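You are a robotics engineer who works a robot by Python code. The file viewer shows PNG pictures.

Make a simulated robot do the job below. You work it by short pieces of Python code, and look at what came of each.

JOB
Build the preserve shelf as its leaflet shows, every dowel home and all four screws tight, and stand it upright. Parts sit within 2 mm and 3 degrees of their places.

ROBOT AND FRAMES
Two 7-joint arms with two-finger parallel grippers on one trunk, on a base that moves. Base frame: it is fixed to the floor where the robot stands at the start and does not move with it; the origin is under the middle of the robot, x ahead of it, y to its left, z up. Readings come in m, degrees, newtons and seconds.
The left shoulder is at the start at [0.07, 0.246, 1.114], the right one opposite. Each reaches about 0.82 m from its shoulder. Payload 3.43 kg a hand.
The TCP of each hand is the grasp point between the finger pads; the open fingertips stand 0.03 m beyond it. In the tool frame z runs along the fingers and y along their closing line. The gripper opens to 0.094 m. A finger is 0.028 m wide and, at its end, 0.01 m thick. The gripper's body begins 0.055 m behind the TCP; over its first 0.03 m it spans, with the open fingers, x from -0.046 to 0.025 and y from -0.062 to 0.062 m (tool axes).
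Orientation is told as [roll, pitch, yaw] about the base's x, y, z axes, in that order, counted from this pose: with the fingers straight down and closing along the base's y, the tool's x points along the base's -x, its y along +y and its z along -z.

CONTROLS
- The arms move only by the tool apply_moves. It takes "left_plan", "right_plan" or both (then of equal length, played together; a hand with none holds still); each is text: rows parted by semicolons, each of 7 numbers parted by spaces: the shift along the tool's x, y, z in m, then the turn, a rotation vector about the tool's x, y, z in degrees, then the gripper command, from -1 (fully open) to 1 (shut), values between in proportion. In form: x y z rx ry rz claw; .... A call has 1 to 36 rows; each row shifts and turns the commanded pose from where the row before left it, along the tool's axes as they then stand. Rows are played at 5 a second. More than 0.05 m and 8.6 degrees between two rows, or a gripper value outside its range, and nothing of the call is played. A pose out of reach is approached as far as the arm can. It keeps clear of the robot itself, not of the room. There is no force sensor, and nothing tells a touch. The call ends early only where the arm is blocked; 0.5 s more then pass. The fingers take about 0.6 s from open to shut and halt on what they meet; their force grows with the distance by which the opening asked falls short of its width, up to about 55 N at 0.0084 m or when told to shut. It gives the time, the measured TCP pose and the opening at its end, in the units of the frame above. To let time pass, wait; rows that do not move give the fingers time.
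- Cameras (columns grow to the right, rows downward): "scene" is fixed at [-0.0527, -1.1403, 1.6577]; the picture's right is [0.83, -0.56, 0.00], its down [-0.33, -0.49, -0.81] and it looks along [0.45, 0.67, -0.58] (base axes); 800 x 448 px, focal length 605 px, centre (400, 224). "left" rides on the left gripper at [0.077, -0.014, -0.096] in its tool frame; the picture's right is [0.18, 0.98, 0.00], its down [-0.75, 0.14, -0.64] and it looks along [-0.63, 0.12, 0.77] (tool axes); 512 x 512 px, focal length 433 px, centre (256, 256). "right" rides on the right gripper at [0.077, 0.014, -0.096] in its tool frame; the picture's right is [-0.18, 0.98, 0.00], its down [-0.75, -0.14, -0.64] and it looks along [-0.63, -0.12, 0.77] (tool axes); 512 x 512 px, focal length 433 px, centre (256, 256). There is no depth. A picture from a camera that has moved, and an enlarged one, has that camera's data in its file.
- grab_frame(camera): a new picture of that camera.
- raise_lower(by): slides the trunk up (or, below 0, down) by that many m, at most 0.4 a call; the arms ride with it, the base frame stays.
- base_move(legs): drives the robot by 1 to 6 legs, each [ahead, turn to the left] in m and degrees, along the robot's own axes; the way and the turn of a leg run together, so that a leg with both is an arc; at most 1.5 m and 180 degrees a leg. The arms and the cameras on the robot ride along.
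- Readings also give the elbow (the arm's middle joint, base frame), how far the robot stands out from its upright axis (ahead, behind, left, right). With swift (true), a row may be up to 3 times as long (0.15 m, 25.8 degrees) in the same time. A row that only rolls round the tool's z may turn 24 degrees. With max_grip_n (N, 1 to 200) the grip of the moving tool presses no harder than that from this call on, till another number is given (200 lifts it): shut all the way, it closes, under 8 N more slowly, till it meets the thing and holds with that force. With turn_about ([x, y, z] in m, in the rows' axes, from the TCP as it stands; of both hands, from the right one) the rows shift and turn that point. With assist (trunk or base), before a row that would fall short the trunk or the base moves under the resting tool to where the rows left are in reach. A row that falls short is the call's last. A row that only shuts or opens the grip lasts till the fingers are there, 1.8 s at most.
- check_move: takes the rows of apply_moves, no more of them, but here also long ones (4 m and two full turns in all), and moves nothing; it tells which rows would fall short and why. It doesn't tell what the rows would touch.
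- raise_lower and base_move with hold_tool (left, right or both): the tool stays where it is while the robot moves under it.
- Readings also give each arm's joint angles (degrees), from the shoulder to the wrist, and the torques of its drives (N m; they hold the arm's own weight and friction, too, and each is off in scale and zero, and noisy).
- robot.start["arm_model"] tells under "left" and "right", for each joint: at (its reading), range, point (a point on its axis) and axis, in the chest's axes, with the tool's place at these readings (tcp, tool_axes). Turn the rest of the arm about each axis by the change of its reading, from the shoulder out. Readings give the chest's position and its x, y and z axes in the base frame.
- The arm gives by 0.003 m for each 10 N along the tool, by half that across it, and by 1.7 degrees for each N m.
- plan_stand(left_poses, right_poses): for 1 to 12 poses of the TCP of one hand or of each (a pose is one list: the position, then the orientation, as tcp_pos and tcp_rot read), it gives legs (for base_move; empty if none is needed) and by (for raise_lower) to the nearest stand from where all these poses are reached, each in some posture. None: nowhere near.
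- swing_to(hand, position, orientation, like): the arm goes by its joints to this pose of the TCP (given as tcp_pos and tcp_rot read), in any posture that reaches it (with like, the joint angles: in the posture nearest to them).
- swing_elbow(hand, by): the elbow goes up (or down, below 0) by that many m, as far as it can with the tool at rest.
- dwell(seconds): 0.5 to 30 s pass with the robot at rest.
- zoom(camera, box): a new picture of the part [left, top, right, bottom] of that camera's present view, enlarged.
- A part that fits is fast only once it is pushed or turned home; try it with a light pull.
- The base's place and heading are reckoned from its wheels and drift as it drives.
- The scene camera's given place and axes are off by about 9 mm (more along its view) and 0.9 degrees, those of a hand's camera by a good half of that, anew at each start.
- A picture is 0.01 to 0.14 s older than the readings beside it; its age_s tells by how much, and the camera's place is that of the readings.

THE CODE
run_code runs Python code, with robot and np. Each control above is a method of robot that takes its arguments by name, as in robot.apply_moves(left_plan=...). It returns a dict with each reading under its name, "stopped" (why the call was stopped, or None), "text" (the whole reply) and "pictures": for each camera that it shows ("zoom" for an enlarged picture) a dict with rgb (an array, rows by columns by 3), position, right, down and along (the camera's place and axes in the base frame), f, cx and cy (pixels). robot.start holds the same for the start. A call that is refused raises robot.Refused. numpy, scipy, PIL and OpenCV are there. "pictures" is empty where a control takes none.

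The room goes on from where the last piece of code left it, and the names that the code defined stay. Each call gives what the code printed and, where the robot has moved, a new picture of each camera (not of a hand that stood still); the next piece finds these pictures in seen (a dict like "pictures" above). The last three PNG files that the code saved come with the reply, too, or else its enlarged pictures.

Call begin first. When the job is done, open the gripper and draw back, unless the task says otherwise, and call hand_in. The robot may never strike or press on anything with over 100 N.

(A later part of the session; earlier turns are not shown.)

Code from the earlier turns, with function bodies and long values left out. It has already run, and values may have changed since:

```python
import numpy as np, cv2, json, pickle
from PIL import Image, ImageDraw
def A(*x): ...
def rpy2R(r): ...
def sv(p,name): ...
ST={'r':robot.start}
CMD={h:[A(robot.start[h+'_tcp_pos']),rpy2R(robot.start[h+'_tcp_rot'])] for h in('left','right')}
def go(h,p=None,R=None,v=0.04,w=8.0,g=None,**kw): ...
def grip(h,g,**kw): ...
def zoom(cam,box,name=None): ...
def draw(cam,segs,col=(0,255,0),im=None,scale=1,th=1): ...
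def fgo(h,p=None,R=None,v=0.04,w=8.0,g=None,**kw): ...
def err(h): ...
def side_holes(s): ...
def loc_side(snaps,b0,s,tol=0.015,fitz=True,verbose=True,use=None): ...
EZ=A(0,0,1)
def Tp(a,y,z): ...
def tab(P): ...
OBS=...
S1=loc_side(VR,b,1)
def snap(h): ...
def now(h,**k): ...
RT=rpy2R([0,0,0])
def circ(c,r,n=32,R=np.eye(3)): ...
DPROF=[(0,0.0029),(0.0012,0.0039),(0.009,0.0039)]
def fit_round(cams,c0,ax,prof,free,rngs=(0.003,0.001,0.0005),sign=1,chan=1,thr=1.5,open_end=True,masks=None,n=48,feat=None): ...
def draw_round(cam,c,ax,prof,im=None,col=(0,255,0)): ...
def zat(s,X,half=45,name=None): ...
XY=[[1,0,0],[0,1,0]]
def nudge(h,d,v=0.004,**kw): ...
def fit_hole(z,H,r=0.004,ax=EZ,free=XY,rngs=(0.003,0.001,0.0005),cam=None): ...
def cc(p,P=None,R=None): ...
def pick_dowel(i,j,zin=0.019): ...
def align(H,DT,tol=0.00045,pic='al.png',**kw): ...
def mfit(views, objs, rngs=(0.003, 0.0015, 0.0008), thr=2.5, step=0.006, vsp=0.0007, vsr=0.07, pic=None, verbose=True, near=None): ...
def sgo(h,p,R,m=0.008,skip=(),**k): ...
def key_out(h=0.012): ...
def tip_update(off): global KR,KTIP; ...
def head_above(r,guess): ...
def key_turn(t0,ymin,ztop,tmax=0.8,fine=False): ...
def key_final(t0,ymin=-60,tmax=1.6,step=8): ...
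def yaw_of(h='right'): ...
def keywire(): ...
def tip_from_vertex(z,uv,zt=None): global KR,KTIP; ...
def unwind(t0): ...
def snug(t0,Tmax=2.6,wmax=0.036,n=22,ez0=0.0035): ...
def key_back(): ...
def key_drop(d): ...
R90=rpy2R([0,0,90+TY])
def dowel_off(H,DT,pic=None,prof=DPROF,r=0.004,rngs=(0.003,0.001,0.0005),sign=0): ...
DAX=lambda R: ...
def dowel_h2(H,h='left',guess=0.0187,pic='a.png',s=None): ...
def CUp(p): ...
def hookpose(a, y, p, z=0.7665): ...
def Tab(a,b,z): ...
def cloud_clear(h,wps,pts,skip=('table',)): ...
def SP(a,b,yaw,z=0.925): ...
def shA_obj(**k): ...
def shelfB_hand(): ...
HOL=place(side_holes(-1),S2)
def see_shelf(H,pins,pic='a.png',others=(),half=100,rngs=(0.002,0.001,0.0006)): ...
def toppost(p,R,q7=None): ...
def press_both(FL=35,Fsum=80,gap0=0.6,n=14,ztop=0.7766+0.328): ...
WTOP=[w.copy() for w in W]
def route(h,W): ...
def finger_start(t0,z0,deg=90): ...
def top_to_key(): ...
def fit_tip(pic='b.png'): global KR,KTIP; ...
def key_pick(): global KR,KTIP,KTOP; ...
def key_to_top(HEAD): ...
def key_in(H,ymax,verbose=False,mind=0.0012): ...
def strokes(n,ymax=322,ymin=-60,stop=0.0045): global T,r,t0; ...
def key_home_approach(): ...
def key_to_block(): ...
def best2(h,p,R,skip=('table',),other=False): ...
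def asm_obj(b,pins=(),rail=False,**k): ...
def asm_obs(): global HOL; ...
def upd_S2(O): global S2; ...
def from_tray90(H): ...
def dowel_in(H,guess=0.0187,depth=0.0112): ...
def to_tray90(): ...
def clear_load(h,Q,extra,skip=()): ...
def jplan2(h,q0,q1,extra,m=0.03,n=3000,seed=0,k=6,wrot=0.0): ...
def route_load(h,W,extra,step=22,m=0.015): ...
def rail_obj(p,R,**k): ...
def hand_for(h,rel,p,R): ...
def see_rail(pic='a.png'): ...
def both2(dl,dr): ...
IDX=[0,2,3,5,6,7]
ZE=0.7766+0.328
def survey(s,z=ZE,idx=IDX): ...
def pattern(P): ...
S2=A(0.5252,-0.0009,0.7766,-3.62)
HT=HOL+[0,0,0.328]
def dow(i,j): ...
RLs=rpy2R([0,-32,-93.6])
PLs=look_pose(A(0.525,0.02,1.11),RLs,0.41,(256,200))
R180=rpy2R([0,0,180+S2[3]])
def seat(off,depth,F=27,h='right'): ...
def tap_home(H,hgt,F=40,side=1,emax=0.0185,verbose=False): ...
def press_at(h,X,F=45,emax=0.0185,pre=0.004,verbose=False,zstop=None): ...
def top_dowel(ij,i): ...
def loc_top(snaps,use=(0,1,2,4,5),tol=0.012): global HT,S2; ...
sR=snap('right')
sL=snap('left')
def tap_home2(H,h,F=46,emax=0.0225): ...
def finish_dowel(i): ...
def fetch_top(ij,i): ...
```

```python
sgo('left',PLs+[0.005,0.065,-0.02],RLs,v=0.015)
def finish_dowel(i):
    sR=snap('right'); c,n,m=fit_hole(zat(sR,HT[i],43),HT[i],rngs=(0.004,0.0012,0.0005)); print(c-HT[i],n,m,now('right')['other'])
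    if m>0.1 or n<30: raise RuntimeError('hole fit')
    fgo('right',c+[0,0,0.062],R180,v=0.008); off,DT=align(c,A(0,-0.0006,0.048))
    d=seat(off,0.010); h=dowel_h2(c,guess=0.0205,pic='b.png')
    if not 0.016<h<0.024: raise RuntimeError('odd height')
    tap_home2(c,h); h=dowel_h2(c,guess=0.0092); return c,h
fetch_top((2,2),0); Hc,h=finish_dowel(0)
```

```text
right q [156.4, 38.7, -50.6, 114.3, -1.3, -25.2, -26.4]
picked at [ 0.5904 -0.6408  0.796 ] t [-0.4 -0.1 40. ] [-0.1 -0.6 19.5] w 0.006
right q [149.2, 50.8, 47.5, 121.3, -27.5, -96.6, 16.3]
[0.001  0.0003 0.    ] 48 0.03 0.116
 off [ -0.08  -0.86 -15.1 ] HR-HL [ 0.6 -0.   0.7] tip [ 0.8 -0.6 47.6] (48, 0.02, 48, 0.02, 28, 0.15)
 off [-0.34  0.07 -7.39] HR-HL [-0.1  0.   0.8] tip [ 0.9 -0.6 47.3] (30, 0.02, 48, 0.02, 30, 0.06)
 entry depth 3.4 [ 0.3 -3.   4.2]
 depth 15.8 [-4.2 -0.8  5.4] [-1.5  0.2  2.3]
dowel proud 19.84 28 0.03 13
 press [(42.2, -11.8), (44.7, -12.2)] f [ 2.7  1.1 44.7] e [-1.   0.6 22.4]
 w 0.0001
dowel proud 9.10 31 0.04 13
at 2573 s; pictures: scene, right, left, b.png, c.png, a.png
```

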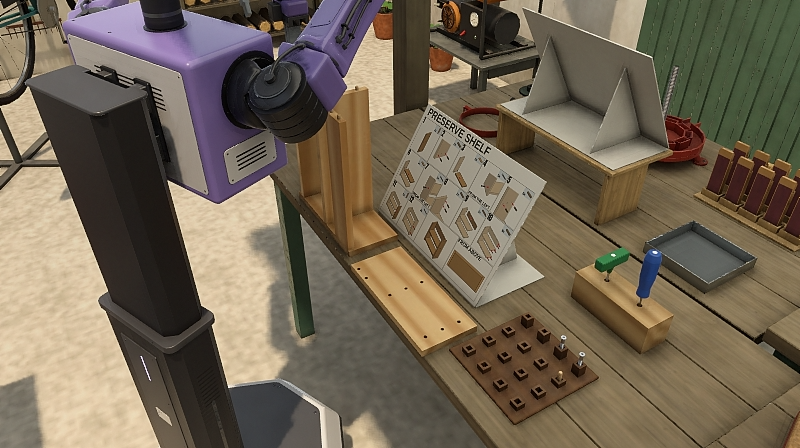

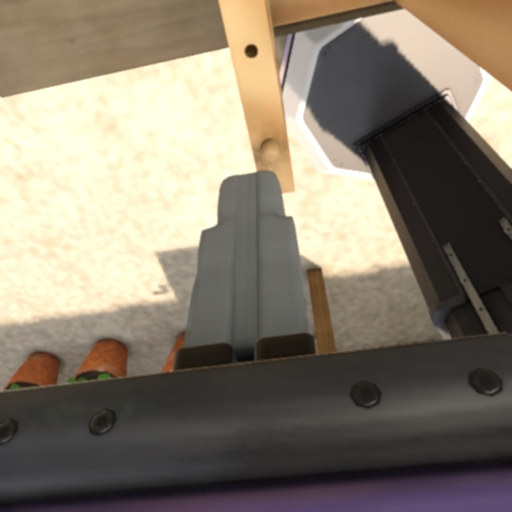

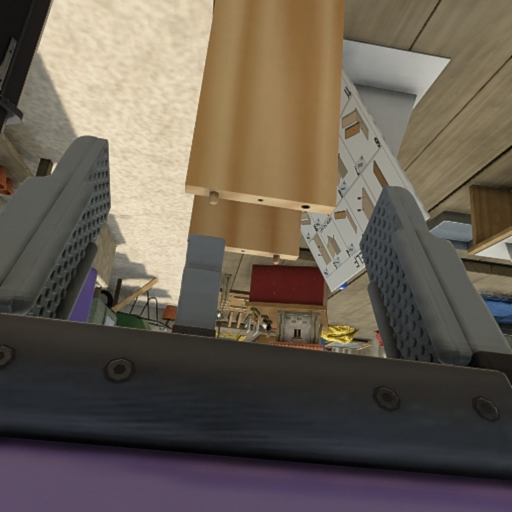

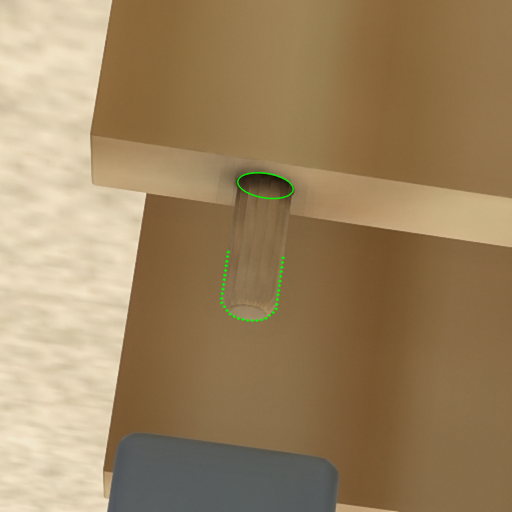

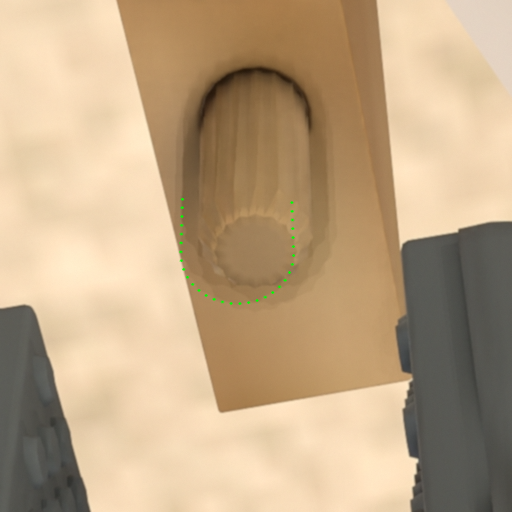

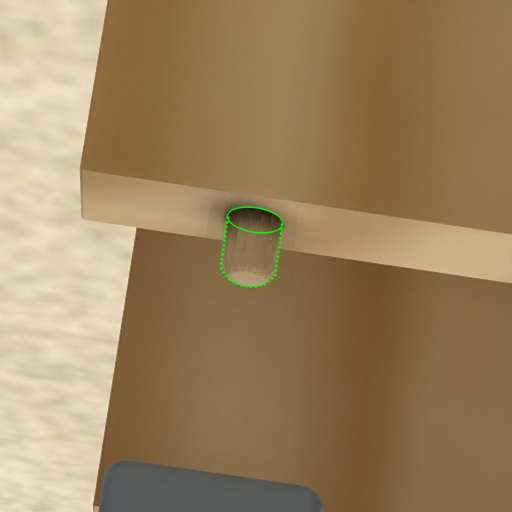

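```python
if h>0.0105 or h<0.008: raise RuntimeError('check the eleventh dowel first')
fetch_top((2,3),2); Hc,h=finish_dowel(2)
```

```text
right q [155.6, 37.8, -50.4, 114.7, 0.5, -24.9, -27.7]
picked at [ 0.5881 -0.6878  0.796 ] t [ 0.2 -0.8 38.8] [ 1.  -0.1 20. ] w 0.0058
right q [148.4, 51.3, 48.5, 121.7, -28.0, -97.1, 17.2]
[ 0.0012 -0.0005  0.    ] 48 0.02 0.112
 off [ -0.34  -0.37 -12.18] HR-HL [-0.2 -0.   0.1] tip [ 0.5 -0.7 50.3] (48, 0.02, 48, 0.02, 21, 0.07)
 off [-0.53  0.42 -8.4 ] HR-HL [ 0.4  0.1 -0.1] tip [ 1.  -0.7 50.3] (39, 0.03, 48, 0.02, 23, 0.06)
 off [-0.7  -0.09 -6.65] HR-HL [ 0.4  0.1 -0.1] tip [ 1.  -0.7 52.1] (36, 0.03, 48, 0.02, 24, 0.09)
 off [ 0.05 -0.83 -6.16] HR-HL [0.3 0.1 0.4] tip [ 1.1 -0.7 52.1] (42, 0.04, 48, 0.02, 22, 0.07)
 off [-1.23 -0.36 -5.35] HR-HL [-0.3 -0.1  0.3] tip [ 2.3 -1.  52.4] (39, 0.03, 48, 0.02, 28, 0.1)
 off [-0.55 -0.02 -6.83] HR-HL [0.2 0.  0.1] tip [ 2.3 -1.  50.9] (42, 0.03, 48, 0.02, 22, 0.05)
 off [-0.1   0.09 -6.95] HR-HL [0.4 0.1 0.1] tip [ 2.3 -1.  50.7] (46, 0.03, 48, 0.02, 26, 0.08)
 entry depth 4.4 [ 2.  -2.1  2.1]
 depth 15.5 [ 0.7 -4.7  4.3] [-1.1 -0.2  3. ]
dowel proud 22.39 27 0.06 13
 press [(38.9, -12.3), (42.5, -13.3)] f [ 3.3  4.  42.5] e [-2.   1.5 23.2]
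 w 0.0
dowel proud 9.62 31 0.07 13
at 2638 s; pictures: scene, right, b.png, c.png, a.png
```

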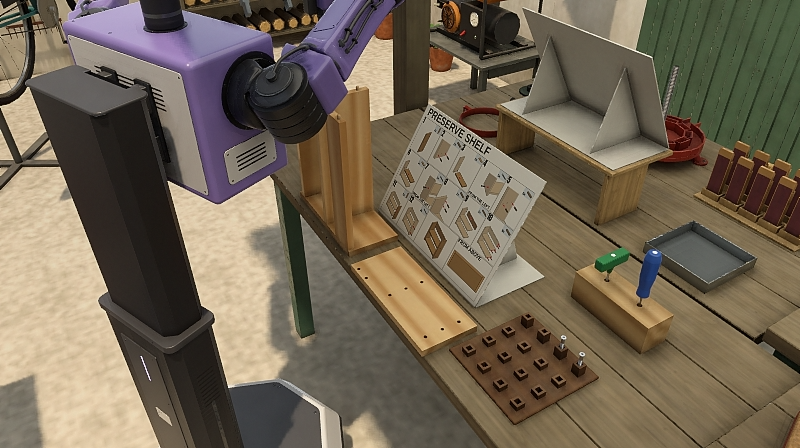

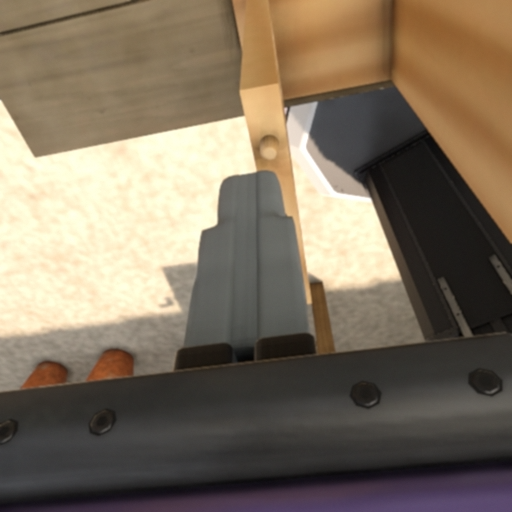

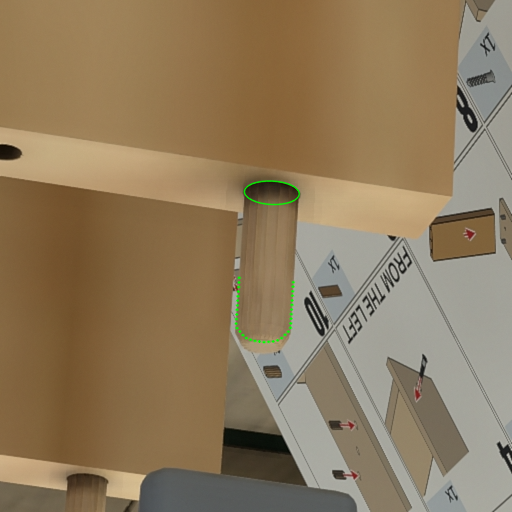

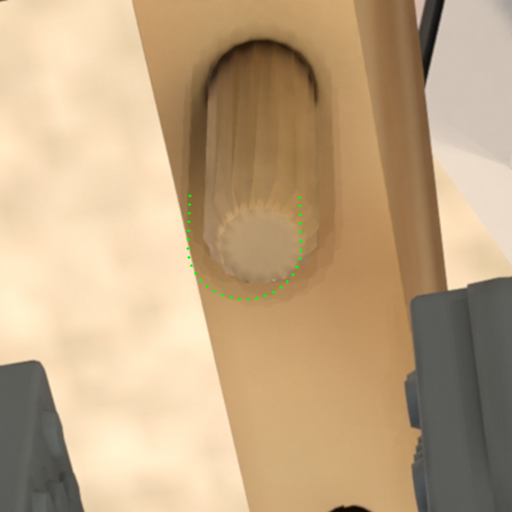

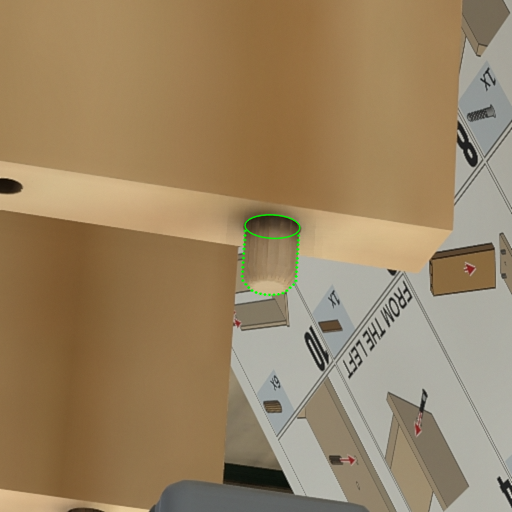

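```python
p=CMD['right'][0]; X=A(p[0],p[1],Hc[2]+0.0096); press_at('right',X,46,emax=0.0255); nudge('right',[0,0,0.035],v=0.01); print(ST['r']['right_width']); h=dowel_h2(Hc,guess=0.0092)
sgo('right',A(0.55,-0.13,1.21),R180); sgo('right',A(0.57,-0.15,1.2),rpy2R([0,0,135])); sgo('right',A(0.58,-0.17,1.19),R90); route('right',WTOP)
sgo('left',A(0.56,0.25,1.22),rpy2R([0,-32,-100]),v=0.02); s=snap('left'); ims=[]
for i in IDX:
    dowel_h2(HT[i],guess=0.009,pic='t.png',s=s); ims.append(np.array(Image.open('t.png'))[130:380,130:380])
sv(np.concatenate(ims,1),'t.png')
```

```text
STOPPED: stopped in row 2 (right hand): the arm was blocked; the commanded pose is now the measured one
['stopped in row 2 (right hand): the arm was blocked; the commanded pose is now the measured one']
left [0.5153 0.3286 1.2234] [0.0, -32.0, -93.7] w 0.0941 q [110.5, 55.3, 81.4, 77.4, -4.1, -124.8, -42.6] tq [13.85, -3.01, 10.03, -2.22, 0.76, 0.17, 0.0]
right [0.5742 0.1221 1.1423] [0.0, 0.8, 176.5] w 0.0001 q [114.2, 1.4, 71.7, 72.9, -32.3, -98.1, -60.1] tq [14.29, 3.0, 5.21, -3.94, -0.25, 0.04, -0.01]
press ended: move fell short or is off
 press [(31.2, -1.3), (38.3, -1.5)] f [ 4.1  0.6 38.3] e [-0.3  0.8 20.5]
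0.0
dowel proud 9.99 26 0.16 8
right q [155.0, 38.0, -50.1, 114.6, 1.0, -24.4, -28.2]
dowel proud 10.12 14 0.02 3
Traceback (most recent call last):
  File "code255", line 5, in <module>
    dowel_h2(HT[i],guess=0.009,pic='t.png',s=s); ims.append(np.array(Image.open('t.png'))[130:380,130:380])
    ~~~~~~~~^^^^^^^^^^^^^^^^^^^^^^^^^^^^^^^^^^^
  File "code184", line 3, in dowel_h2
    c,n,m=fit_round([cam],H+[0,0,guess],EZ,DPROF,[u,EZ],sign=0,chan=0)
          ~~~~~~~~~^^^^^^^^^^^^^^^^^^^^^^^^^^^^^^^^^^^^^^^^^^^^^^^^^^^
RuntimeError: no outline
at 2664 s; pictures: scene, right, left, a.png, t.png
```

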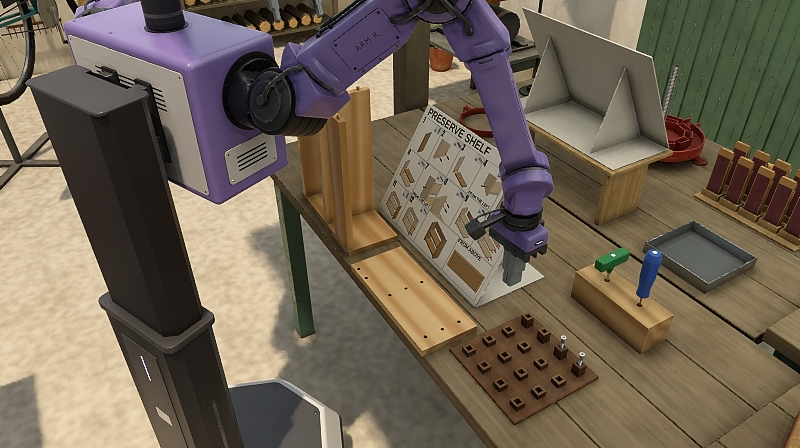

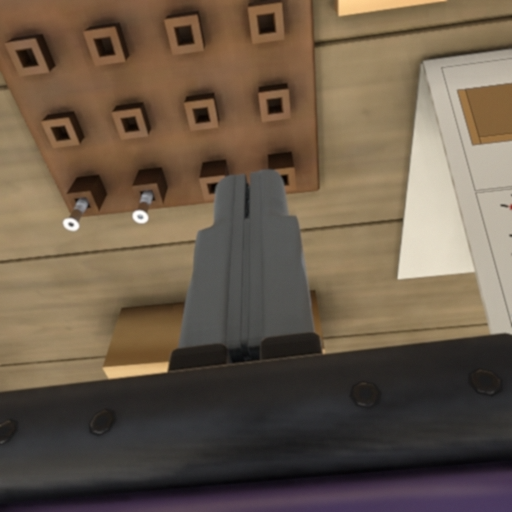

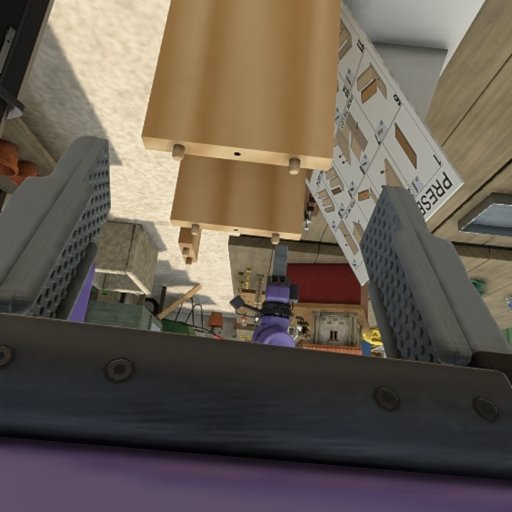

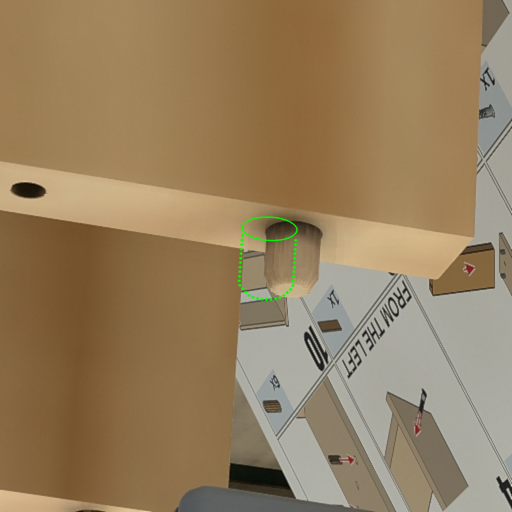

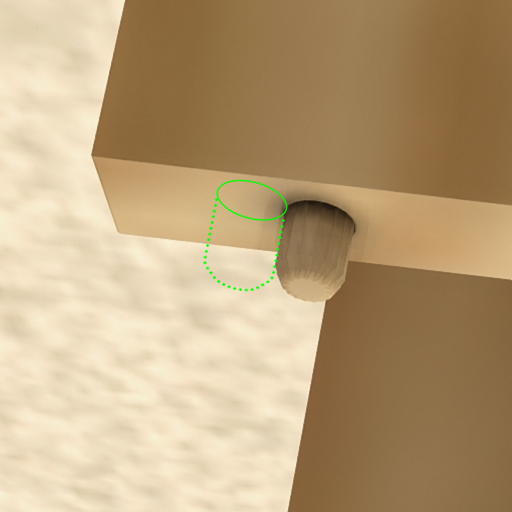

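```python
import time,inspect
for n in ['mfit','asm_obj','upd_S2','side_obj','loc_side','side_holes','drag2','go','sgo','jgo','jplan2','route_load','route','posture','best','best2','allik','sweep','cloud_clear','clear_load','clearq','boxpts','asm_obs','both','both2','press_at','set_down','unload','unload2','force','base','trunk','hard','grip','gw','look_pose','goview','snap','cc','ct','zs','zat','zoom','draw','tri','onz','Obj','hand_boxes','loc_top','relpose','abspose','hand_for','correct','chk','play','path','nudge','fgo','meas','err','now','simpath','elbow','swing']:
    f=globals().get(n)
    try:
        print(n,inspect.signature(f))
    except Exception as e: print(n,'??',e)
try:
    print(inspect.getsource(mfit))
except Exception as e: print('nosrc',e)
r=robot.grab_frame(camera='scene')
from PIL import Image
Image.fromarray(r['pictures']['scene']['rgb']).resize((1600,896),Image.LANCZOS).save('s.png')
print(r['text'])
```

```text
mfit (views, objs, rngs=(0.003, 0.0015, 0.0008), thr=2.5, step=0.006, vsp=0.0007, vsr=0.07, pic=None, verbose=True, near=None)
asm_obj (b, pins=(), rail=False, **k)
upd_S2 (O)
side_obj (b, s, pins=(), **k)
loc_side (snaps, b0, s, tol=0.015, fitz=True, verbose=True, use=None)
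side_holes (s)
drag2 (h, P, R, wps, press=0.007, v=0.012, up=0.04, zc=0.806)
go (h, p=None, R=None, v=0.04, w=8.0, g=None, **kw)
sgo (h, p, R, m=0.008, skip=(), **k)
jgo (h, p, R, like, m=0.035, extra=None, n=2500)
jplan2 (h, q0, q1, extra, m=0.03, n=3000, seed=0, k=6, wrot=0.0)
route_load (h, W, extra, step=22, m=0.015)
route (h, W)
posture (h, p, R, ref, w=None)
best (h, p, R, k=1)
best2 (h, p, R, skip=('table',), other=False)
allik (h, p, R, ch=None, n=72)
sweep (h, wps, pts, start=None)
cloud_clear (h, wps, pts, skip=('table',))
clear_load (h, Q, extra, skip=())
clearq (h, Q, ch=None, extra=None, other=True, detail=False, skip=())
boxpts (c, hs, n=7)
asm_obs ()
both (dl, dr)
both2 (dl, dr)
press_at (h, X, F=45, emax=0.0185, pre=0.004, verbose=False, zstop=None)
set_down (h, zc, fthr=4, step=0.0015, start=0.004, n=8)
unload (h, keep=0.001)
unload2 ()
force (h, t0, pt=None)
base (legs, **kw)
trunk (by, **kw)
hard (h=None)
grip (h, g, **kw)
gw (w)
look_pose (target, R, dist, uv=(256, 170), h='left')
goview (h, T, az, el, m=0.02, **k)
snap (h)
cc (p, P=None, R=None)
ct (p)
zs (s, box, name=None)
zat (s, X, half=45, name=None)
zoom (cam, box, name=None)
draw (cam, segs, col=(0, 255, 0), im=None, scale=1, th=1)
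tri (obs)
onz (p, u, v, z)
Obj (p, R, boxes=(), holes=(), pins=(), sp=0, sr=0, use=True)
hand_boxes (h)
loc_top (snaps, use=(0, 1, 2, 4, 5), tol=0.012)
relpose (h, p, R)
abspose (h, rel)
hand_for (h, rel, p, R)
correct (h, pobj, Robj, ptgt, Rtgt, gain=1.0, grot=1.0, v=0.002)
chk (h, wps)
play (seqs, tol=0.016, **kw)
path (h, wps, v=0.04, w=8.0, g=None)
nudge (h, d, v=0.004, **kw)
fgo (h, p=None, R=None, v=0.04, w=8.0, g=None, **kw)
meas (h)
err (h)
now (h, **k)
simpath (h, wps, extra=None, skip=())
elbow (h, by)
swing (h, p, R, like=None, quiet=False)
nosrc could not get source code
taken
at 2664 s; pictures: s.png
```

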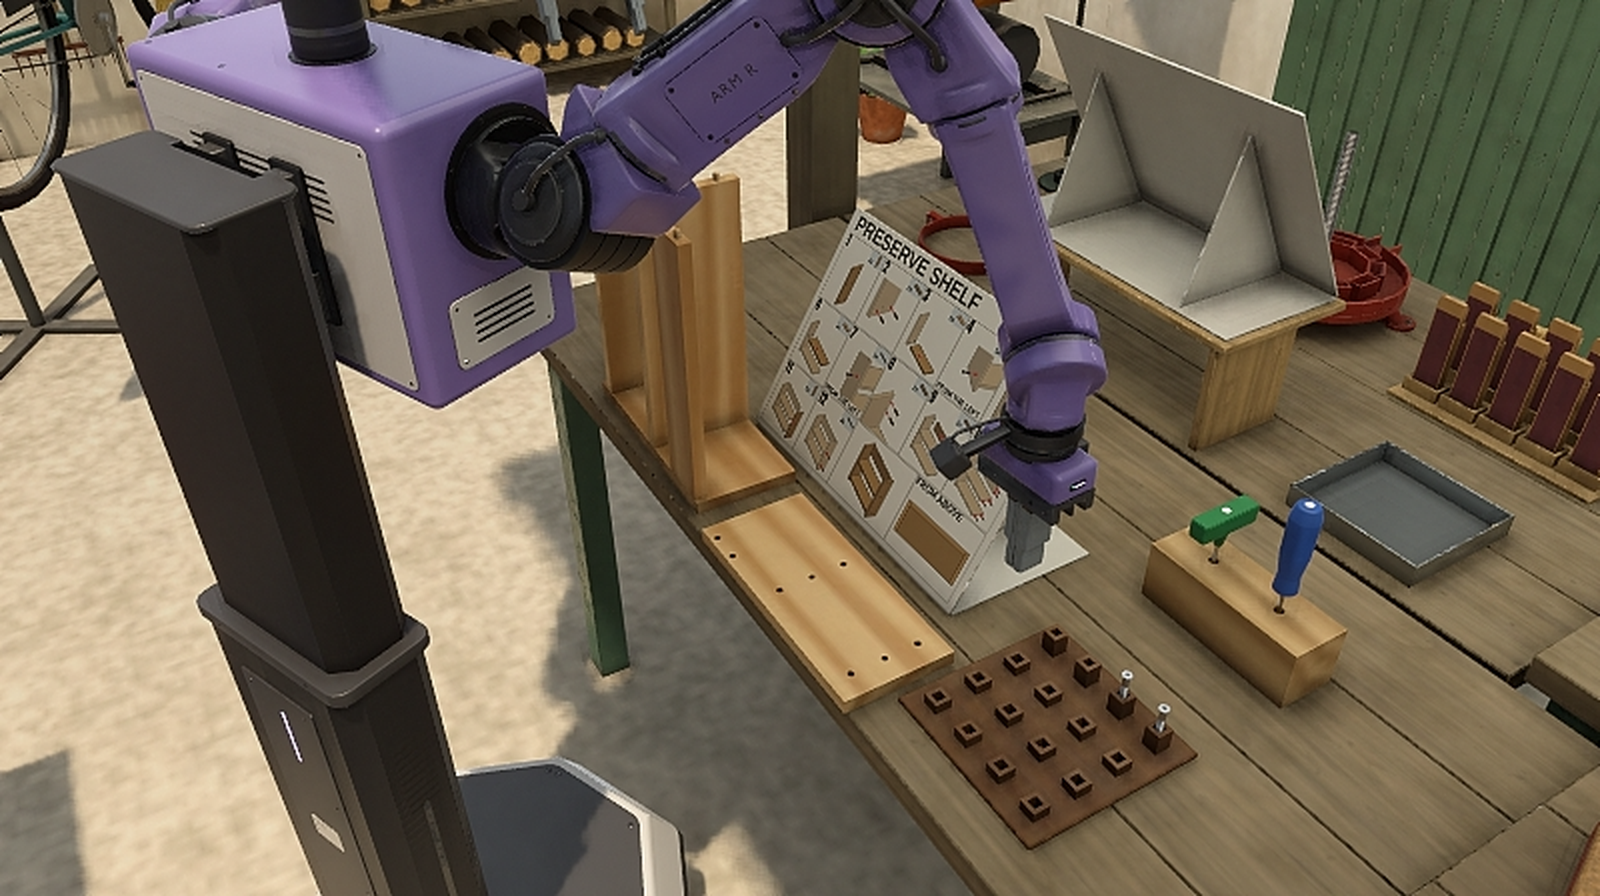

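```python
import dis,sys
np.set_printoptions(precision=4,suppress=True,linewidth=170)
print(sys.version)
for n in ['S1','S2','HOL','HT','ZE','EA','EB','EZ','TY','CU','CD','CL','RT','R90','R180','WRAIL','WTOP','WKEY','KT','KH']:
    print(n,globals().get(n))
print(side_holes(1));print(side_holes(-1))
for k,v in OBS.items(): print(k,v)
print(Tp(0,0,0),Tp(0.1,0,0),Tp(0,0.3,0),Tab(0,0,0),Tab(0,0.3,0))
def brief(f):
    out=[]
    for i in dis.get_instructions(f):
        o=i.opname
        if o in('RESUME','PUSH_NULL','PRECALL','CACHE','COPY_FREE_VARS','MAKE_CELL','EXTENDED_ARG','NOP'): continue
        a=i.argrepr.replace('NULL + ','').replace(' + NULL','').replace('NULL|self + ','').replace(' + NULL|self','')
        if hasattr(i.argval,'co_code'): a='{'+brief(i.argval)+'}'
        if o.startswith('LOAD_ATTR') or o=='LOAD_METHOD': out.append('.'+a)
        elif o.startswith('LOAD'): out.append(a)
        elif o.startswith('STORE_SUBSCR'): out.append('=[];')
        elif o.startswith('STORE'): out.append('->'+a+';')
        elif o=='BINARY_OP': out.append(a)
        elif o=='BINARY_SUBSCR': out.append('[]')
        elif o.startswith('CALL'): out.append('call%s'%(i.arg if i.arg is not None else ''))
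        elif o.startswith('BUILD_LIST'): out.append('L%d'%i.arg)
        elif o.startswith('BUILD_TUPLE'): out.append('T%d'%i.arg)
        elif o=='POP_TOP': out.append(';')
        elif o.startswith('RETURN'): out.append('ret '+a+';')
        else: out.append(o.lower().replace('pop_jump_','j').replace('forward_','')+(':'+a if a else ''))
    return ' '.join(out)
for n in ['side_obj','asm_obj','upd_S2','drag2','relpose','abspose','hand_for','correct','goview','look_pose','snap','asm_obs','boxpts']:
    print('##',n,brief(globals()[n]))
```

```text
626 -0.0955  1.1046]
 [ 0.4607 -0.1314  1.1046]]
ZE 1.1046
EA [ 0.9991 -0.0429  0.    ]
EB [0.0429 0.9991 0.    ]
EZ [0. 0. 1.]
TY -2.46
CU [[ 0.     -0.0429  0.9991]
 [ 0.     -0.9991 -0.0429]
 [ 1.      0.      0.    ]]
CD [[-0.      0.0429  0.9991]
 [ 0.      0.9991 -0.0429]
 [-1.      0.      0.    ]]
CL [[ 0.0429 -0.      0.9991]
 [ 0.9991  0.     -0.0429]
 [ 0.      1.      0.    ]]
RT [[-1.  0.  0.]
 [ 0.  1.  0.]
 [ 0.  0. -1.]]
R90 [[-0.0429 -0.9991  0.    ]
 [-0.9991  0.0429  0.    ]
 [ 0.      0.     -1.    ]]
R180 [[ 0.998  -0.0631  0.    ]
 [-0.0631 -0.998   0.    ]
 [ 0.      0.     -1.    ]]
WRAIL [array([ 133.9,   36.1,  -19.9,  135.5,   32.4,   15.7, -146. ]), array([ 118.1113,   44.2219,    5.7925,  136.    ,   14.545 ,   43.5248, -136.928 ]), array([  95.6189,   47.6071,   30.3334,  136.    ,   -4.3611,   78.9298, -135.5788]), array([  71.7862,   51.6089,   44.7735,  136.    ,  -46.3549,  107.4931, -136.4049]), array([  36.6522,   48.1658,   74.5914,  126.5025,  -87.9163,  122.9318, -133.194 ]), array([  15.9447,   29.2654,   99.9451,  112.1684, -114.2285,  128.0125, -131.7093])]
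WTOP [array([145.4,  53.1,  51.8, 121.7, -28.7, -99.5,  19.3]), array([153.9955,  48.187 ,  29.167 , 121.8585, -24.5229, -97.4087,   8.8546]), array([158.0874,  43.7417,   0.0992, 118.4741, -20.4932, -89.9618,  -3.3789]), array([158.2374,  41.5328, -20.9761, 114.0837, -17.3864, -72.726 ,  -9.8256]), array([156.2904,  39.4275, -41.8274, 111.422 ,  -8.0057, -46.4765, -23.4253]), array([155.4803,  38.0478, -50.3022, 114.6761,   0.1174, -24.5599, -27.4968])]
WKEY [array([154.6111,  -2.263 , -39.3438,  93.2147,  42.0681, -81.6513,   0.913 ]), array([164.1505,  30.3182, -12.2166,  90.4271,  -3.8403, -80.3638,  32.1575]), array([ 157.0798,   57.9818,   22.3867,   91.6353,  -28.4555, -103.4075,   65.8393]), array([ 147.2801,   45.6059,   48.7863,   94.2613,  -15.9893, -113.8001,   93.2408]), array([ 146.0983,   23.6051,   57.2374,   89.1835,   -5.6158, -108.5851,  105.1076])]
KT [ 0.8156 -0.5883  0.8971]
KH [ 0.8159 -0.5871  0.8306]
[[-0.04   0.122  0.   ]
 [ 0.     0.122  0.   ]
 [ 0.04   0.122  0.   ]
 [-0.04  -0.018  0.   ]
 [ 0.    -0.018  0.   ]
 [ 0.04  -0.018  0.   ]
 [ 0.057 -0.092  0.   ]
 [ 0.057 -0.128  0.   ]]
[[-0.04   0.122  0.   ]
 [ 0.     0.122  0.   ]
 [ 0.04   0.122  0.   ]
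 [-0.04  -0.018  0.   ]
 [ 0.    -0.018  0.   ]
 [ 0.04  -0.018  0.   ]
 [-0.057 -0.092  0.   ]
 [-0.057 -0.128  0.   ]]
table ([0, -1.6, 0.7], [1.4, 0.44, 0.778])
tray ([0.04, -0.73, 0.7], [0.26, -0.51, 0.82])
tools ([0.35, -0.74, 0.7], [0.46, -0.52, 0.96])
post ([0.48, 0.41, 0], [0.66, 0.6, 2.5])
riser ([0.58, -0.39, 0.7], [0.9, 0.2, 1.25])
bench ([0, -1.6, 0.7], [1.4, -0.95, 1.0])
s1 ([0, -0.51, 0.7], [0.135, -0.19, 0.779])
shA (array([0.0125, 0.1095, 0.76  ]), array([0.1445, 0.1275, 1.105 ]))
shB (array([ 0.0107, -0.0305,  0.76  ]), array([ 0.1427, -0.0125,  1.105 ]))
rail (array([ 0.0076, -0.1497,  0.76  ]), array([ 0.0296, -0.0757,  1.105 ]))
[0.4479 0.     0.    ] [ 0.5478 -0.0043  0.    ] [0.4608 0.3    0.    ] [0.4479 0.     0.    ] [0.4608 0.2997 0.    ]
## side_obj side_holes s call1 ->Hh; Obj b None 3 binary_slice Rz b 3 [] call1 A 0 0 -0.008 call3 A 0.065 0.15 0.008 call3 T2 L1 range 8 call1 get_iter i swap L0 swap get_iter for_iter:to L5 ->i, i; pins contains_op jif_true:to L2 jump_backward:to L1 Hh, i [] EZ i (1, 4) contains_op jif_false:to L3 0.0035 jump_forward:to L4 0.004 T3 list_append jump_backward:to L1 end_for ; swap ->i; pins get_iter i swap L0 swap get_iter for_iter:to L7 ->i, Hh; i [] L0 (0, 0, 0.0187) list_extend + EZ 0.0187 T3 list_append jump_backward:to L6 end_for ; swap ->i; T5 build_map k dict_merge call1 ret ; swap ; swap ->i; reraise swap ; swap ->i; reraise
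## asm_obj side_obj b -1 pins T3 build_map k dict_merge call1 ->o, o; .holes get_iter h_ swap L0 swap get_iter for_iter:to L3 ->h_, h_; 0 [] 1 [] -0.05 compare_op:bool(<) jif_true:to L2 jump_backward:to L1 h_ list_append jump_backward:to L1 end_for ; swap ->h_; o ->holes; o copy .boxes (0.122, -0.018) get_iter y swap L0 swap get_iter for_iter:to L5 ->y; A 0 y 0.164 call3 A 0.065 0.008 0.164 call3 T2 list_append jump_backward:to L4 end_for ; swap ->y; += swap ->boxes; rail to_bool jif_false:to L6 o .boxes .append|self A -0.057 -0.11 0.164 call3 A 0.008 0.035 0.164 call3 T2 call1 ; L0 o ->holes; o ret ; swap ; swap ->h_; reraise swap ; swap ->y; reraise
## upd_S2 A L0 O 0 [] None 2 binary_slice list_extend 0.7766 list_append Rot .from_matrix|self O 1 [] call1 .as_rotvec|self True ('degrees',) call1 2 [] list_append call6 call0 ->S2; asm_obs call0 ; print 'S2' S2 call2 ; ret None;
## drag2 A P 0 [] P 1 [] zc call3 ->P; chk h, P 0 0 up L3 + R T2 P, R T2 L2 wps get_iter w swap L0 swap get_iter for_iter:to L2 ->w, w; 0 [] w 1 [] zc L3 Rz w 2 [] call1 R @ T2 list_append jump_backward:to L1 end_for ; swap ->w; + call2 ->t; t .startswith|self 'every' call1 to_bool jif_true:to L3 RuntimeError t call1 raise_varargs fgow h, P 0 0 up L3 + R T2 L1 call2 ; fgo h, P L0 (0, 0, 0.006) list_extend + R 0.015 ('v',) call4 ; tq h call1 ->t0; go h, P 0 0 press L3 - R 0.004 ('v',) call4 ; print 'press' force h, t0 call2 0 [] err h call1 0 [] call3 ; wps get_iter for_iter:to L5 ->w; go h, w 0 [] w 1 [] zc, press - L3 Rz w 2 [] call1 R @ v ('v',) call4 ; print ' drag' err h call1 0 [] ST 'r' [] h '_joint angles' + [] call3 ; jump_backward:to L4 end_for ; go h meas h call1 0 [] L0 (0, 0, 0.002) list_extend + None 0.005 ('v',) call4 ; go h CMD h [] 0 [] 0 0 up L3 + None 0.03 ('v',) call4 ; ret None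; swap ; swap ->w; reraise
## relpose meas h call1 unpack_sequence ->P, Q; Q .T p, P - @ Q .T R @ T2 ret ;
## abspose meas h call1 unpack_sequence ->P, Q; P, Q rel 0 [] @ + Q, rel 1 [] @ T2 ret ;
## hand_for R, rel 1 [] .T @ ->Q; A p call1 Q, rel 0 [] @ - Q T2 ret ;
## correct Rot .from_rotvec|self Rot .from_matrix|self Rtgt, Robj .T @ call1 .as_rotvec|self call0 grot * call1 .as_matrix|self call0 ->Q; CMD h [] unpack_sequence ->p, R; A ptgt call1 pobj - gain, gain 1 L3 * ->d; go h, pobj d + Q, p pobj - @ + Q, R @ v 0.5 ('v', 'w') call5 ret ;
## goview find_view h, T az, el T4 'm' m 0.008 + build_map k dict_merge call1 get_iter for_iter:to L4 unpack_sequence ->P, R; ->info; simpath h, P R T2 L1 call2 ->c; now h call1 ->c0; all c0 m T2 {ret ; ; .0 get_iter for_iter:to L2 unpack_sequence ->a, b; b min m 0.6 * c0 a [] 0.003 - call2 compare_op:>= yield_value ; jump_backward:to L1 end_for ; ret None; call3 reraise} make_function set_function_attribute:closure c .items|self call0 get_iter call0 call1 to_bool jif_true:to L2 jump_backward:to L1 chk h, P R T2 L1 call2 .startswith|self 'every' call1 to_bool jif_true:to L3 jump_backward:to L1 fgo h, P R call3 ; print 'view' info 'tcp' P .round|self 3 call1 'clear' min now h call1 .values|self call0 call1 call6 ; ; ret None; end_for ; RuntimeError 'no view' call1 raise_varargs
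## look_pose CAL h [] unpack_sequence ->c, M; unit M A uv 0 [] 256 - 433 / uv 1 [] 256 - 433 / 1 call3 @ call1 ->d; A target call1 R, c d, dist * + @ - ret ;
## snap dict grab h call1 call1 ->p; pose h call1 unpack_sequence p 'tp' =[]; p 'tR' =[]; CMD h [] 0 [] .copy|self call0 CMD h [] 1 [] .copy|self call0 swap p 'cp' =[]; p 'cR' =[]; h, p 'h' =[]; A ST 'r' [] h '_joint angles' + [] call1 p 'q' =[]; chest call0 p 'ch' =[]; ST 'r' [] h '_width' + [] p 'w' =[]; p ret ;
## asm_obs place side_holes -1 call1 S2 call2 ->HOL; (('shA', 1), ('shB', 4)) get_iter for_iter:to L2 unpack_sequence ->nm, i; tab HOL i [] call1 ->t; A t 0 [] 0.066 - t 1 [] 0.009 - 0.76 call3 A t 0 [] 0.066 + t 1 [] 0.009 + 1.105 call3 T2 OBS nm =[]; jump_backward:to L1 end_for ; ret None;
## boxpts np .stack|self np .meshgrid hs get_iter h swap L0 swap get_iter for_iter:to L4 ->h; np .linspace|self -1 1 h 0.02 compare_op:bool(>) jif_false:to L2 n jump_forward:to L3 2 call3 h * list_append jump_backward:to L1 end_for ; swap ->h; 'indexing' 'ij' build_map call1 -1 call2 .reshape|self -1 3 call2 ->g, g; A c call1 + ret ; swap ; swap ->h; reraise
at 2664 s; pictures: none, as the robot has not moved
```

```python
print(S1,S2)
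for n in ['mfit','loc_side','jgo','route_load','sweep','cloud_clear','clear_load','base','posture','best2','force','press_at','set_down','hand_boxes']:
    print('##',n,brief(globals()[n])[:1500])
```

```text
_backward:to L1 end_for ; verbose to_bool jif_false:to L12 print 'side' b 'n' len obs call1 'rms' r .fun .std|self call0 .round|self 2 call1 call6 ; b ret ;
## jgo ik h, p R, like 8 ('margin',) call5 unpack_sequence ->q1, e; print 'goal' np .round|self q1 call1 round e 4 call2 clearq h, q1 extra True ('extra', 'detail') call4 call4 ; e 0.001 compare_op:bool(>) jif_false:to L1 RuntimeError 'no ik' call1 raise_varargs jplan h, q1 m, extra n call5 unpack_sequence ->W, good; good to_bool jif_true:to L2 RuntimeError 'no clear plan' call1 raise_varargs jrun h, W call2 ; go h, p R call3 ; logp h call1 ; ret None;
## route_load W get_iter for_iter:to L6 ->b; jline A ST 'r' [] h '_joint angles' + [] call1 b, step call3 1 None binary_slice get_iter for_iter:to L5 ->q; clear_load h jline A ST 'r' [] h '_joint angles' + [] call1 q call2 extra call3 .min|self call0 ->c; c, m compare_op:bool(<) jif_false:to L3 RuntimeError 'not clear %.3f' c % call1 raise_varargs fk h, q call2 unpack_sequence ->p, R; swing h, p R, q True call5 ; np .abs|self A ST 'r' [] h '_joint angles' + [] call1 q - call1 .max|self call0 ->d; d 15 compare_op:bool(>) jif_true:to L4 jump_backward:to L2 print 'posture differs' q .round|self call0 ST 'r' [] h '_joint angles' + [] call3 ; jump_backward:to L2 end_for ; jump_backward:to L1 end_for ; print h 'q' ST 'r' [] h '_joint angles' + [] ST 'r' [] h '_width' + [] call4 ; ret None;
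## sweep CMD h [] ->old; start to_bool jif_false:to L1 start CMD h =[]; path h, wps 0.015 4 call4 ->seq, old; CMD h =[]; seq get_iter p R g swap L0 swap get_iter for_iter:to L3 unpack_sequence ->p, R; ->g, pts; R .T @ p + list_append jump_backward:to L2 end_for ; ->W; ->R; ->p; ->g; print 'leaflet' round min {ret ; ; .0 get_iter for_iter:to L2 ->w; leaf_clear w call1 yield_value ; jump_backward:to L1 end_for ; ret None; call3 reraise} make_function W get_iter call0 call1 3 call2 'chest' round min {ret ; ; .0 get_iter for_iter:to L2 ->w; chest_clear w call1 yield_value ; jump_backward:to L1 end_for ; ret None; call3 reraise} make_function W get_iter call0 call1 3 call2 'zmin' round min {ret ; ; .0 get_iter for_iter:to L2 ->w, w; None None build_slice 2 T2 [] .min|self call0 yield_value ; jump_backward:to L1 end_for ; ret None; call3 reraise} make_function W get_iter call0 call1 3 call2 call6 ; ret None; swap ; swap ->g; ->R; ->p; reraise
## cloud_clear path h, wps 0.01 3 call4 ->seq; np .array|self seq get_iter p R g swap L0 swap get_iter for_iter:to L2 unpack_sequence ->p, R; ->g, pts; R .T @ p + list_append jump_backward:to L1 end_for ; swap ->g; ->R; ->p; call1 ->W; room_clear W 0 skip call3 ->D; D .items|self call0 get_iter k v swap build_map swap get_iter for_iter:to L5 unpack_sequence ->k, v; v .min|self call0 0.15 compare_op:bool(<) jif_true:to L4 jump_backward:to L3 k round float v .min|self call0 call1 3 call2 map_add jump_backward:to L3 end_for ; ->out; ->k; ->v; round min {ret ; ; .0 get_iter for_iter:to L2 ->w; chest_clear w call1 yield_value ; jump_backward:to L1 end_for ; ret None; call3 reraise} make_function W get_iter call0 call1 3 call2 out 'chest' =[]; round W (Ellipsis, 2) [] .min|self call0 3 call2 out 'zmin' =[]; out ret ; swap ; swap ->g; ->R; ->p;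 reraise swap ; swap ->v; ->k; reraise
## clear_load clearq h, Q extra, skip ('extra', 'skip') call4 ->c; spheres h, Q None extra call4 unpack_sequence ->S, r; len HS call1 ->n; len extra call1 ->m; np .linalg .norm|self S None None build_slice n, n m + build_slice None T3 [] S None None build_slice None n, m + None build_slice T3 [] - -1 ('axis',) call2 r, n n, m + build_slice None T2 [] - r, n m + None binary_slice - .min|self (1, 2) call1 ->own; np .minimum|self c, own 0.01 + call2 ret ;
## base upd robot .base_move () 'legs' legs build_map kw dict_merge call1 call1 ->r; hard call0 ; print 'base' r 'robot x, y, heading' [] call2 ; r ret ;
## posture allik h, p R 144 ('n',) call4 ->Q, w; jif_not_none:to L1 np .ones|self 7 call1 jump_forward:to L2 A w call1 ->w, Q; np .linalg .norm|self Q A ref call1 - w * 1 ('axis',) call2 .argmin|self call0 [] ret ;
## best2 allik h, p R 72 ('n',) call4 ->Q; len Q call1 to_bool jif_true:to L1 print '    none' call1 ; ret None; clearq h, Q other, skip ('other', 'skip') call4 ->cl; np .minimum|self marg h, Q call2 .min|self 1 call1 cl 500 * call2 ->s; 's- w-' Q None None build_slice 1 T2 [] 90 compare_op:< Q None None build_slice 5 T2 [] 0 compare_op:< & T2 's- w+' Q None None build_slice 1 T2 [] 90 compare_op:< Q None None build_slice 5 T2 [] 0 compare_op:> & T2 's+ w-' Q None None build_slice 1 T2 [] 90 compare_op:> Q None None build_slice 5 T2 [] 0 compare_op:< & T2 's+ w+' Q None None build_slice 1 T2 [] 90 compare_op:> Q None None build_slice 5 T2 [] 0 compare_op:> & T2 T4 get_iter for_iter:to L5 unpack_sequence ->nm, m; m .any|self call0 to_bool jif_true:to L3 jump_backward:to L2 np .where|self m call1 0 [] s, m [] .argmax|self call0 [] ->j; s, j [] 5 compare_op:bool(>) jif_true:to L4 jump_backward:to L2 print '   ' nm, Q j [] .round|self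 call0 'marg' marg h, Q j [] call2 .min|self call0 .round|self call0 'clear' cl, j [] .round|self 3 call1 call7 ; jump_backward:to L2 end_for ; ret None;
## force chest call0 unpack_sequence ->c, C; fk_chest h ST 'r' [] h '_joint angles' + [] True call3 unpack_sequence ->p, T; ->pts, axs; pt jif_none:to L1 C .T A pt call1 c - @ ->p; np .r_ np .cross|self axs, p pts - call2 .T axs .T T2 [] ->J; 1 A 0.2 0.2 0.1 0.1 0.04 0.04 0.03 call7 / ->W; np .r_ J .T W None None build_slice None T2 [] * np .diag|self L0 (0, 0, 0, 2, 2, 2) list_extend call1 T2 [] ->M; np .linalg .lstsq|self M np .r_ tq h call1 t0 - unary_negative W * np .zeros|self 6 call1 T2 [] None ('rcond',) call3 0 [] ->x; np .round|self C, x None 3 binary_slice @ 1 call2 np .round|self C, x 3 None binary_slice @ 2 call2 T2 ret ;
## press_at A X call1 ->X; go h, X 0 0 0.0295 pre + L3 + None 0.012 0.03 ('v', 'tol') call5 ; go h, X L0 (0, 0, 0.0315) list_extend + None 0.002 ('v',) call4 ; tq h call1 ->t0; go h, X L0 (0, 0, 0.0235) list_extend + None 0.002 0.035 ('v', 'tol') call5 ; L0 ->log; range 16 call1 get_iter for_iter:to L4 ->k; force h, t0 call2 0 [] ->f; err h call1 0 [] ->e, log; .append|self float f 2 [] call1 float round tipz h call1 X 2 [] - 1000 * 1 call2 call1 T2 call1 ; f 2 [] F 2 - compare_op:bool(>) jif_true:to L2 e 2 [] emax 1000 * compare_op:bool(>) jif_false:to L3 ; jump_forward:to L5 nudge h 0 0 min 0.004 max 0.001 F, f 2 [] - 2600 / call2 call2 unary_negative L3 0.0015 0.04 ('v', 'tol') call4 ; jump_backward:to L1 end_for ; tipz h call1 ->zl; print ' press' verbose to_bool jif_false:to L6 log jump_forward:to L7 log -2 None binary_slice 'f' f 'e' e .round|self 1 call1 call6 ; go h, X 0 [] X 1 [] zl 0.0295 + 0.005 + L3 None 0.004 0.04 ('v', 'tol') call5 ; zl ret ; push_exc_info RuntimeError check_exc_match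 jif_false:to L8 ->ex; print 'press ended:' ex call2 ; hard call0 ; pop_except None ->ex; delete_fast:ex jump_backward_no_interrupt:to L5 None ->ex; delete_fast:ex reraise reraise copy pop_except reraise
## set_down go h CMD h [] 0 [] 0 [] CMD h [] 0 [] 1 [] zc, start + 0.002 + L3 None 0.008 ('v',) call4 ; go h CMD h [] 0 [] 0 [] CMD h [] 0 [] 1 [] zc, start + L3 None 0.002 ('v',) call4 ; tq h call1 ->t0; range n call1 get_iter for_iter:to L3 ->k; nudge h 0 0 step unary_negative L3 0.002 ('v',) call3 ; force h, t0 call2 0 [] ->f; f 2 [] fthr compare_op:bool(>) jif_true:to L2 jump_backward:to L1 ; jump_forward:to L4 end_for ; print 'down: cmd %.1f' CMD h [] 0 [] 2 [] zc - 1000 * % f err h call1 0 [] .round|self 1 call1 call3 ; ret None;
## hand_boxes meas h call1 unpack_sequence ->p, R; ST 'r' [] h '_width' + [] ->w; Obj p, R (1, -1) get_iter s swap L0 swap get_iter for_iter:to L2 ->s; A 0 s, w 2 / 0.009 + * -0.013 call3 A 0.02 0.013 0.045 call3 T2 list_append jump_backward:to L1 end_for ; swap ->s; A -0.01 0 -0.14 call3 A 0.042 0.066 0.088 call3 T2 A 0.085 0 -0.115 call3 A 0.035 0.04 0.035 call3 T2 L2 + False ('use',) call4 ret ; swap ; swap ->s; reraise
at 2664 s; pictures: none, as the robot has not moved
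```

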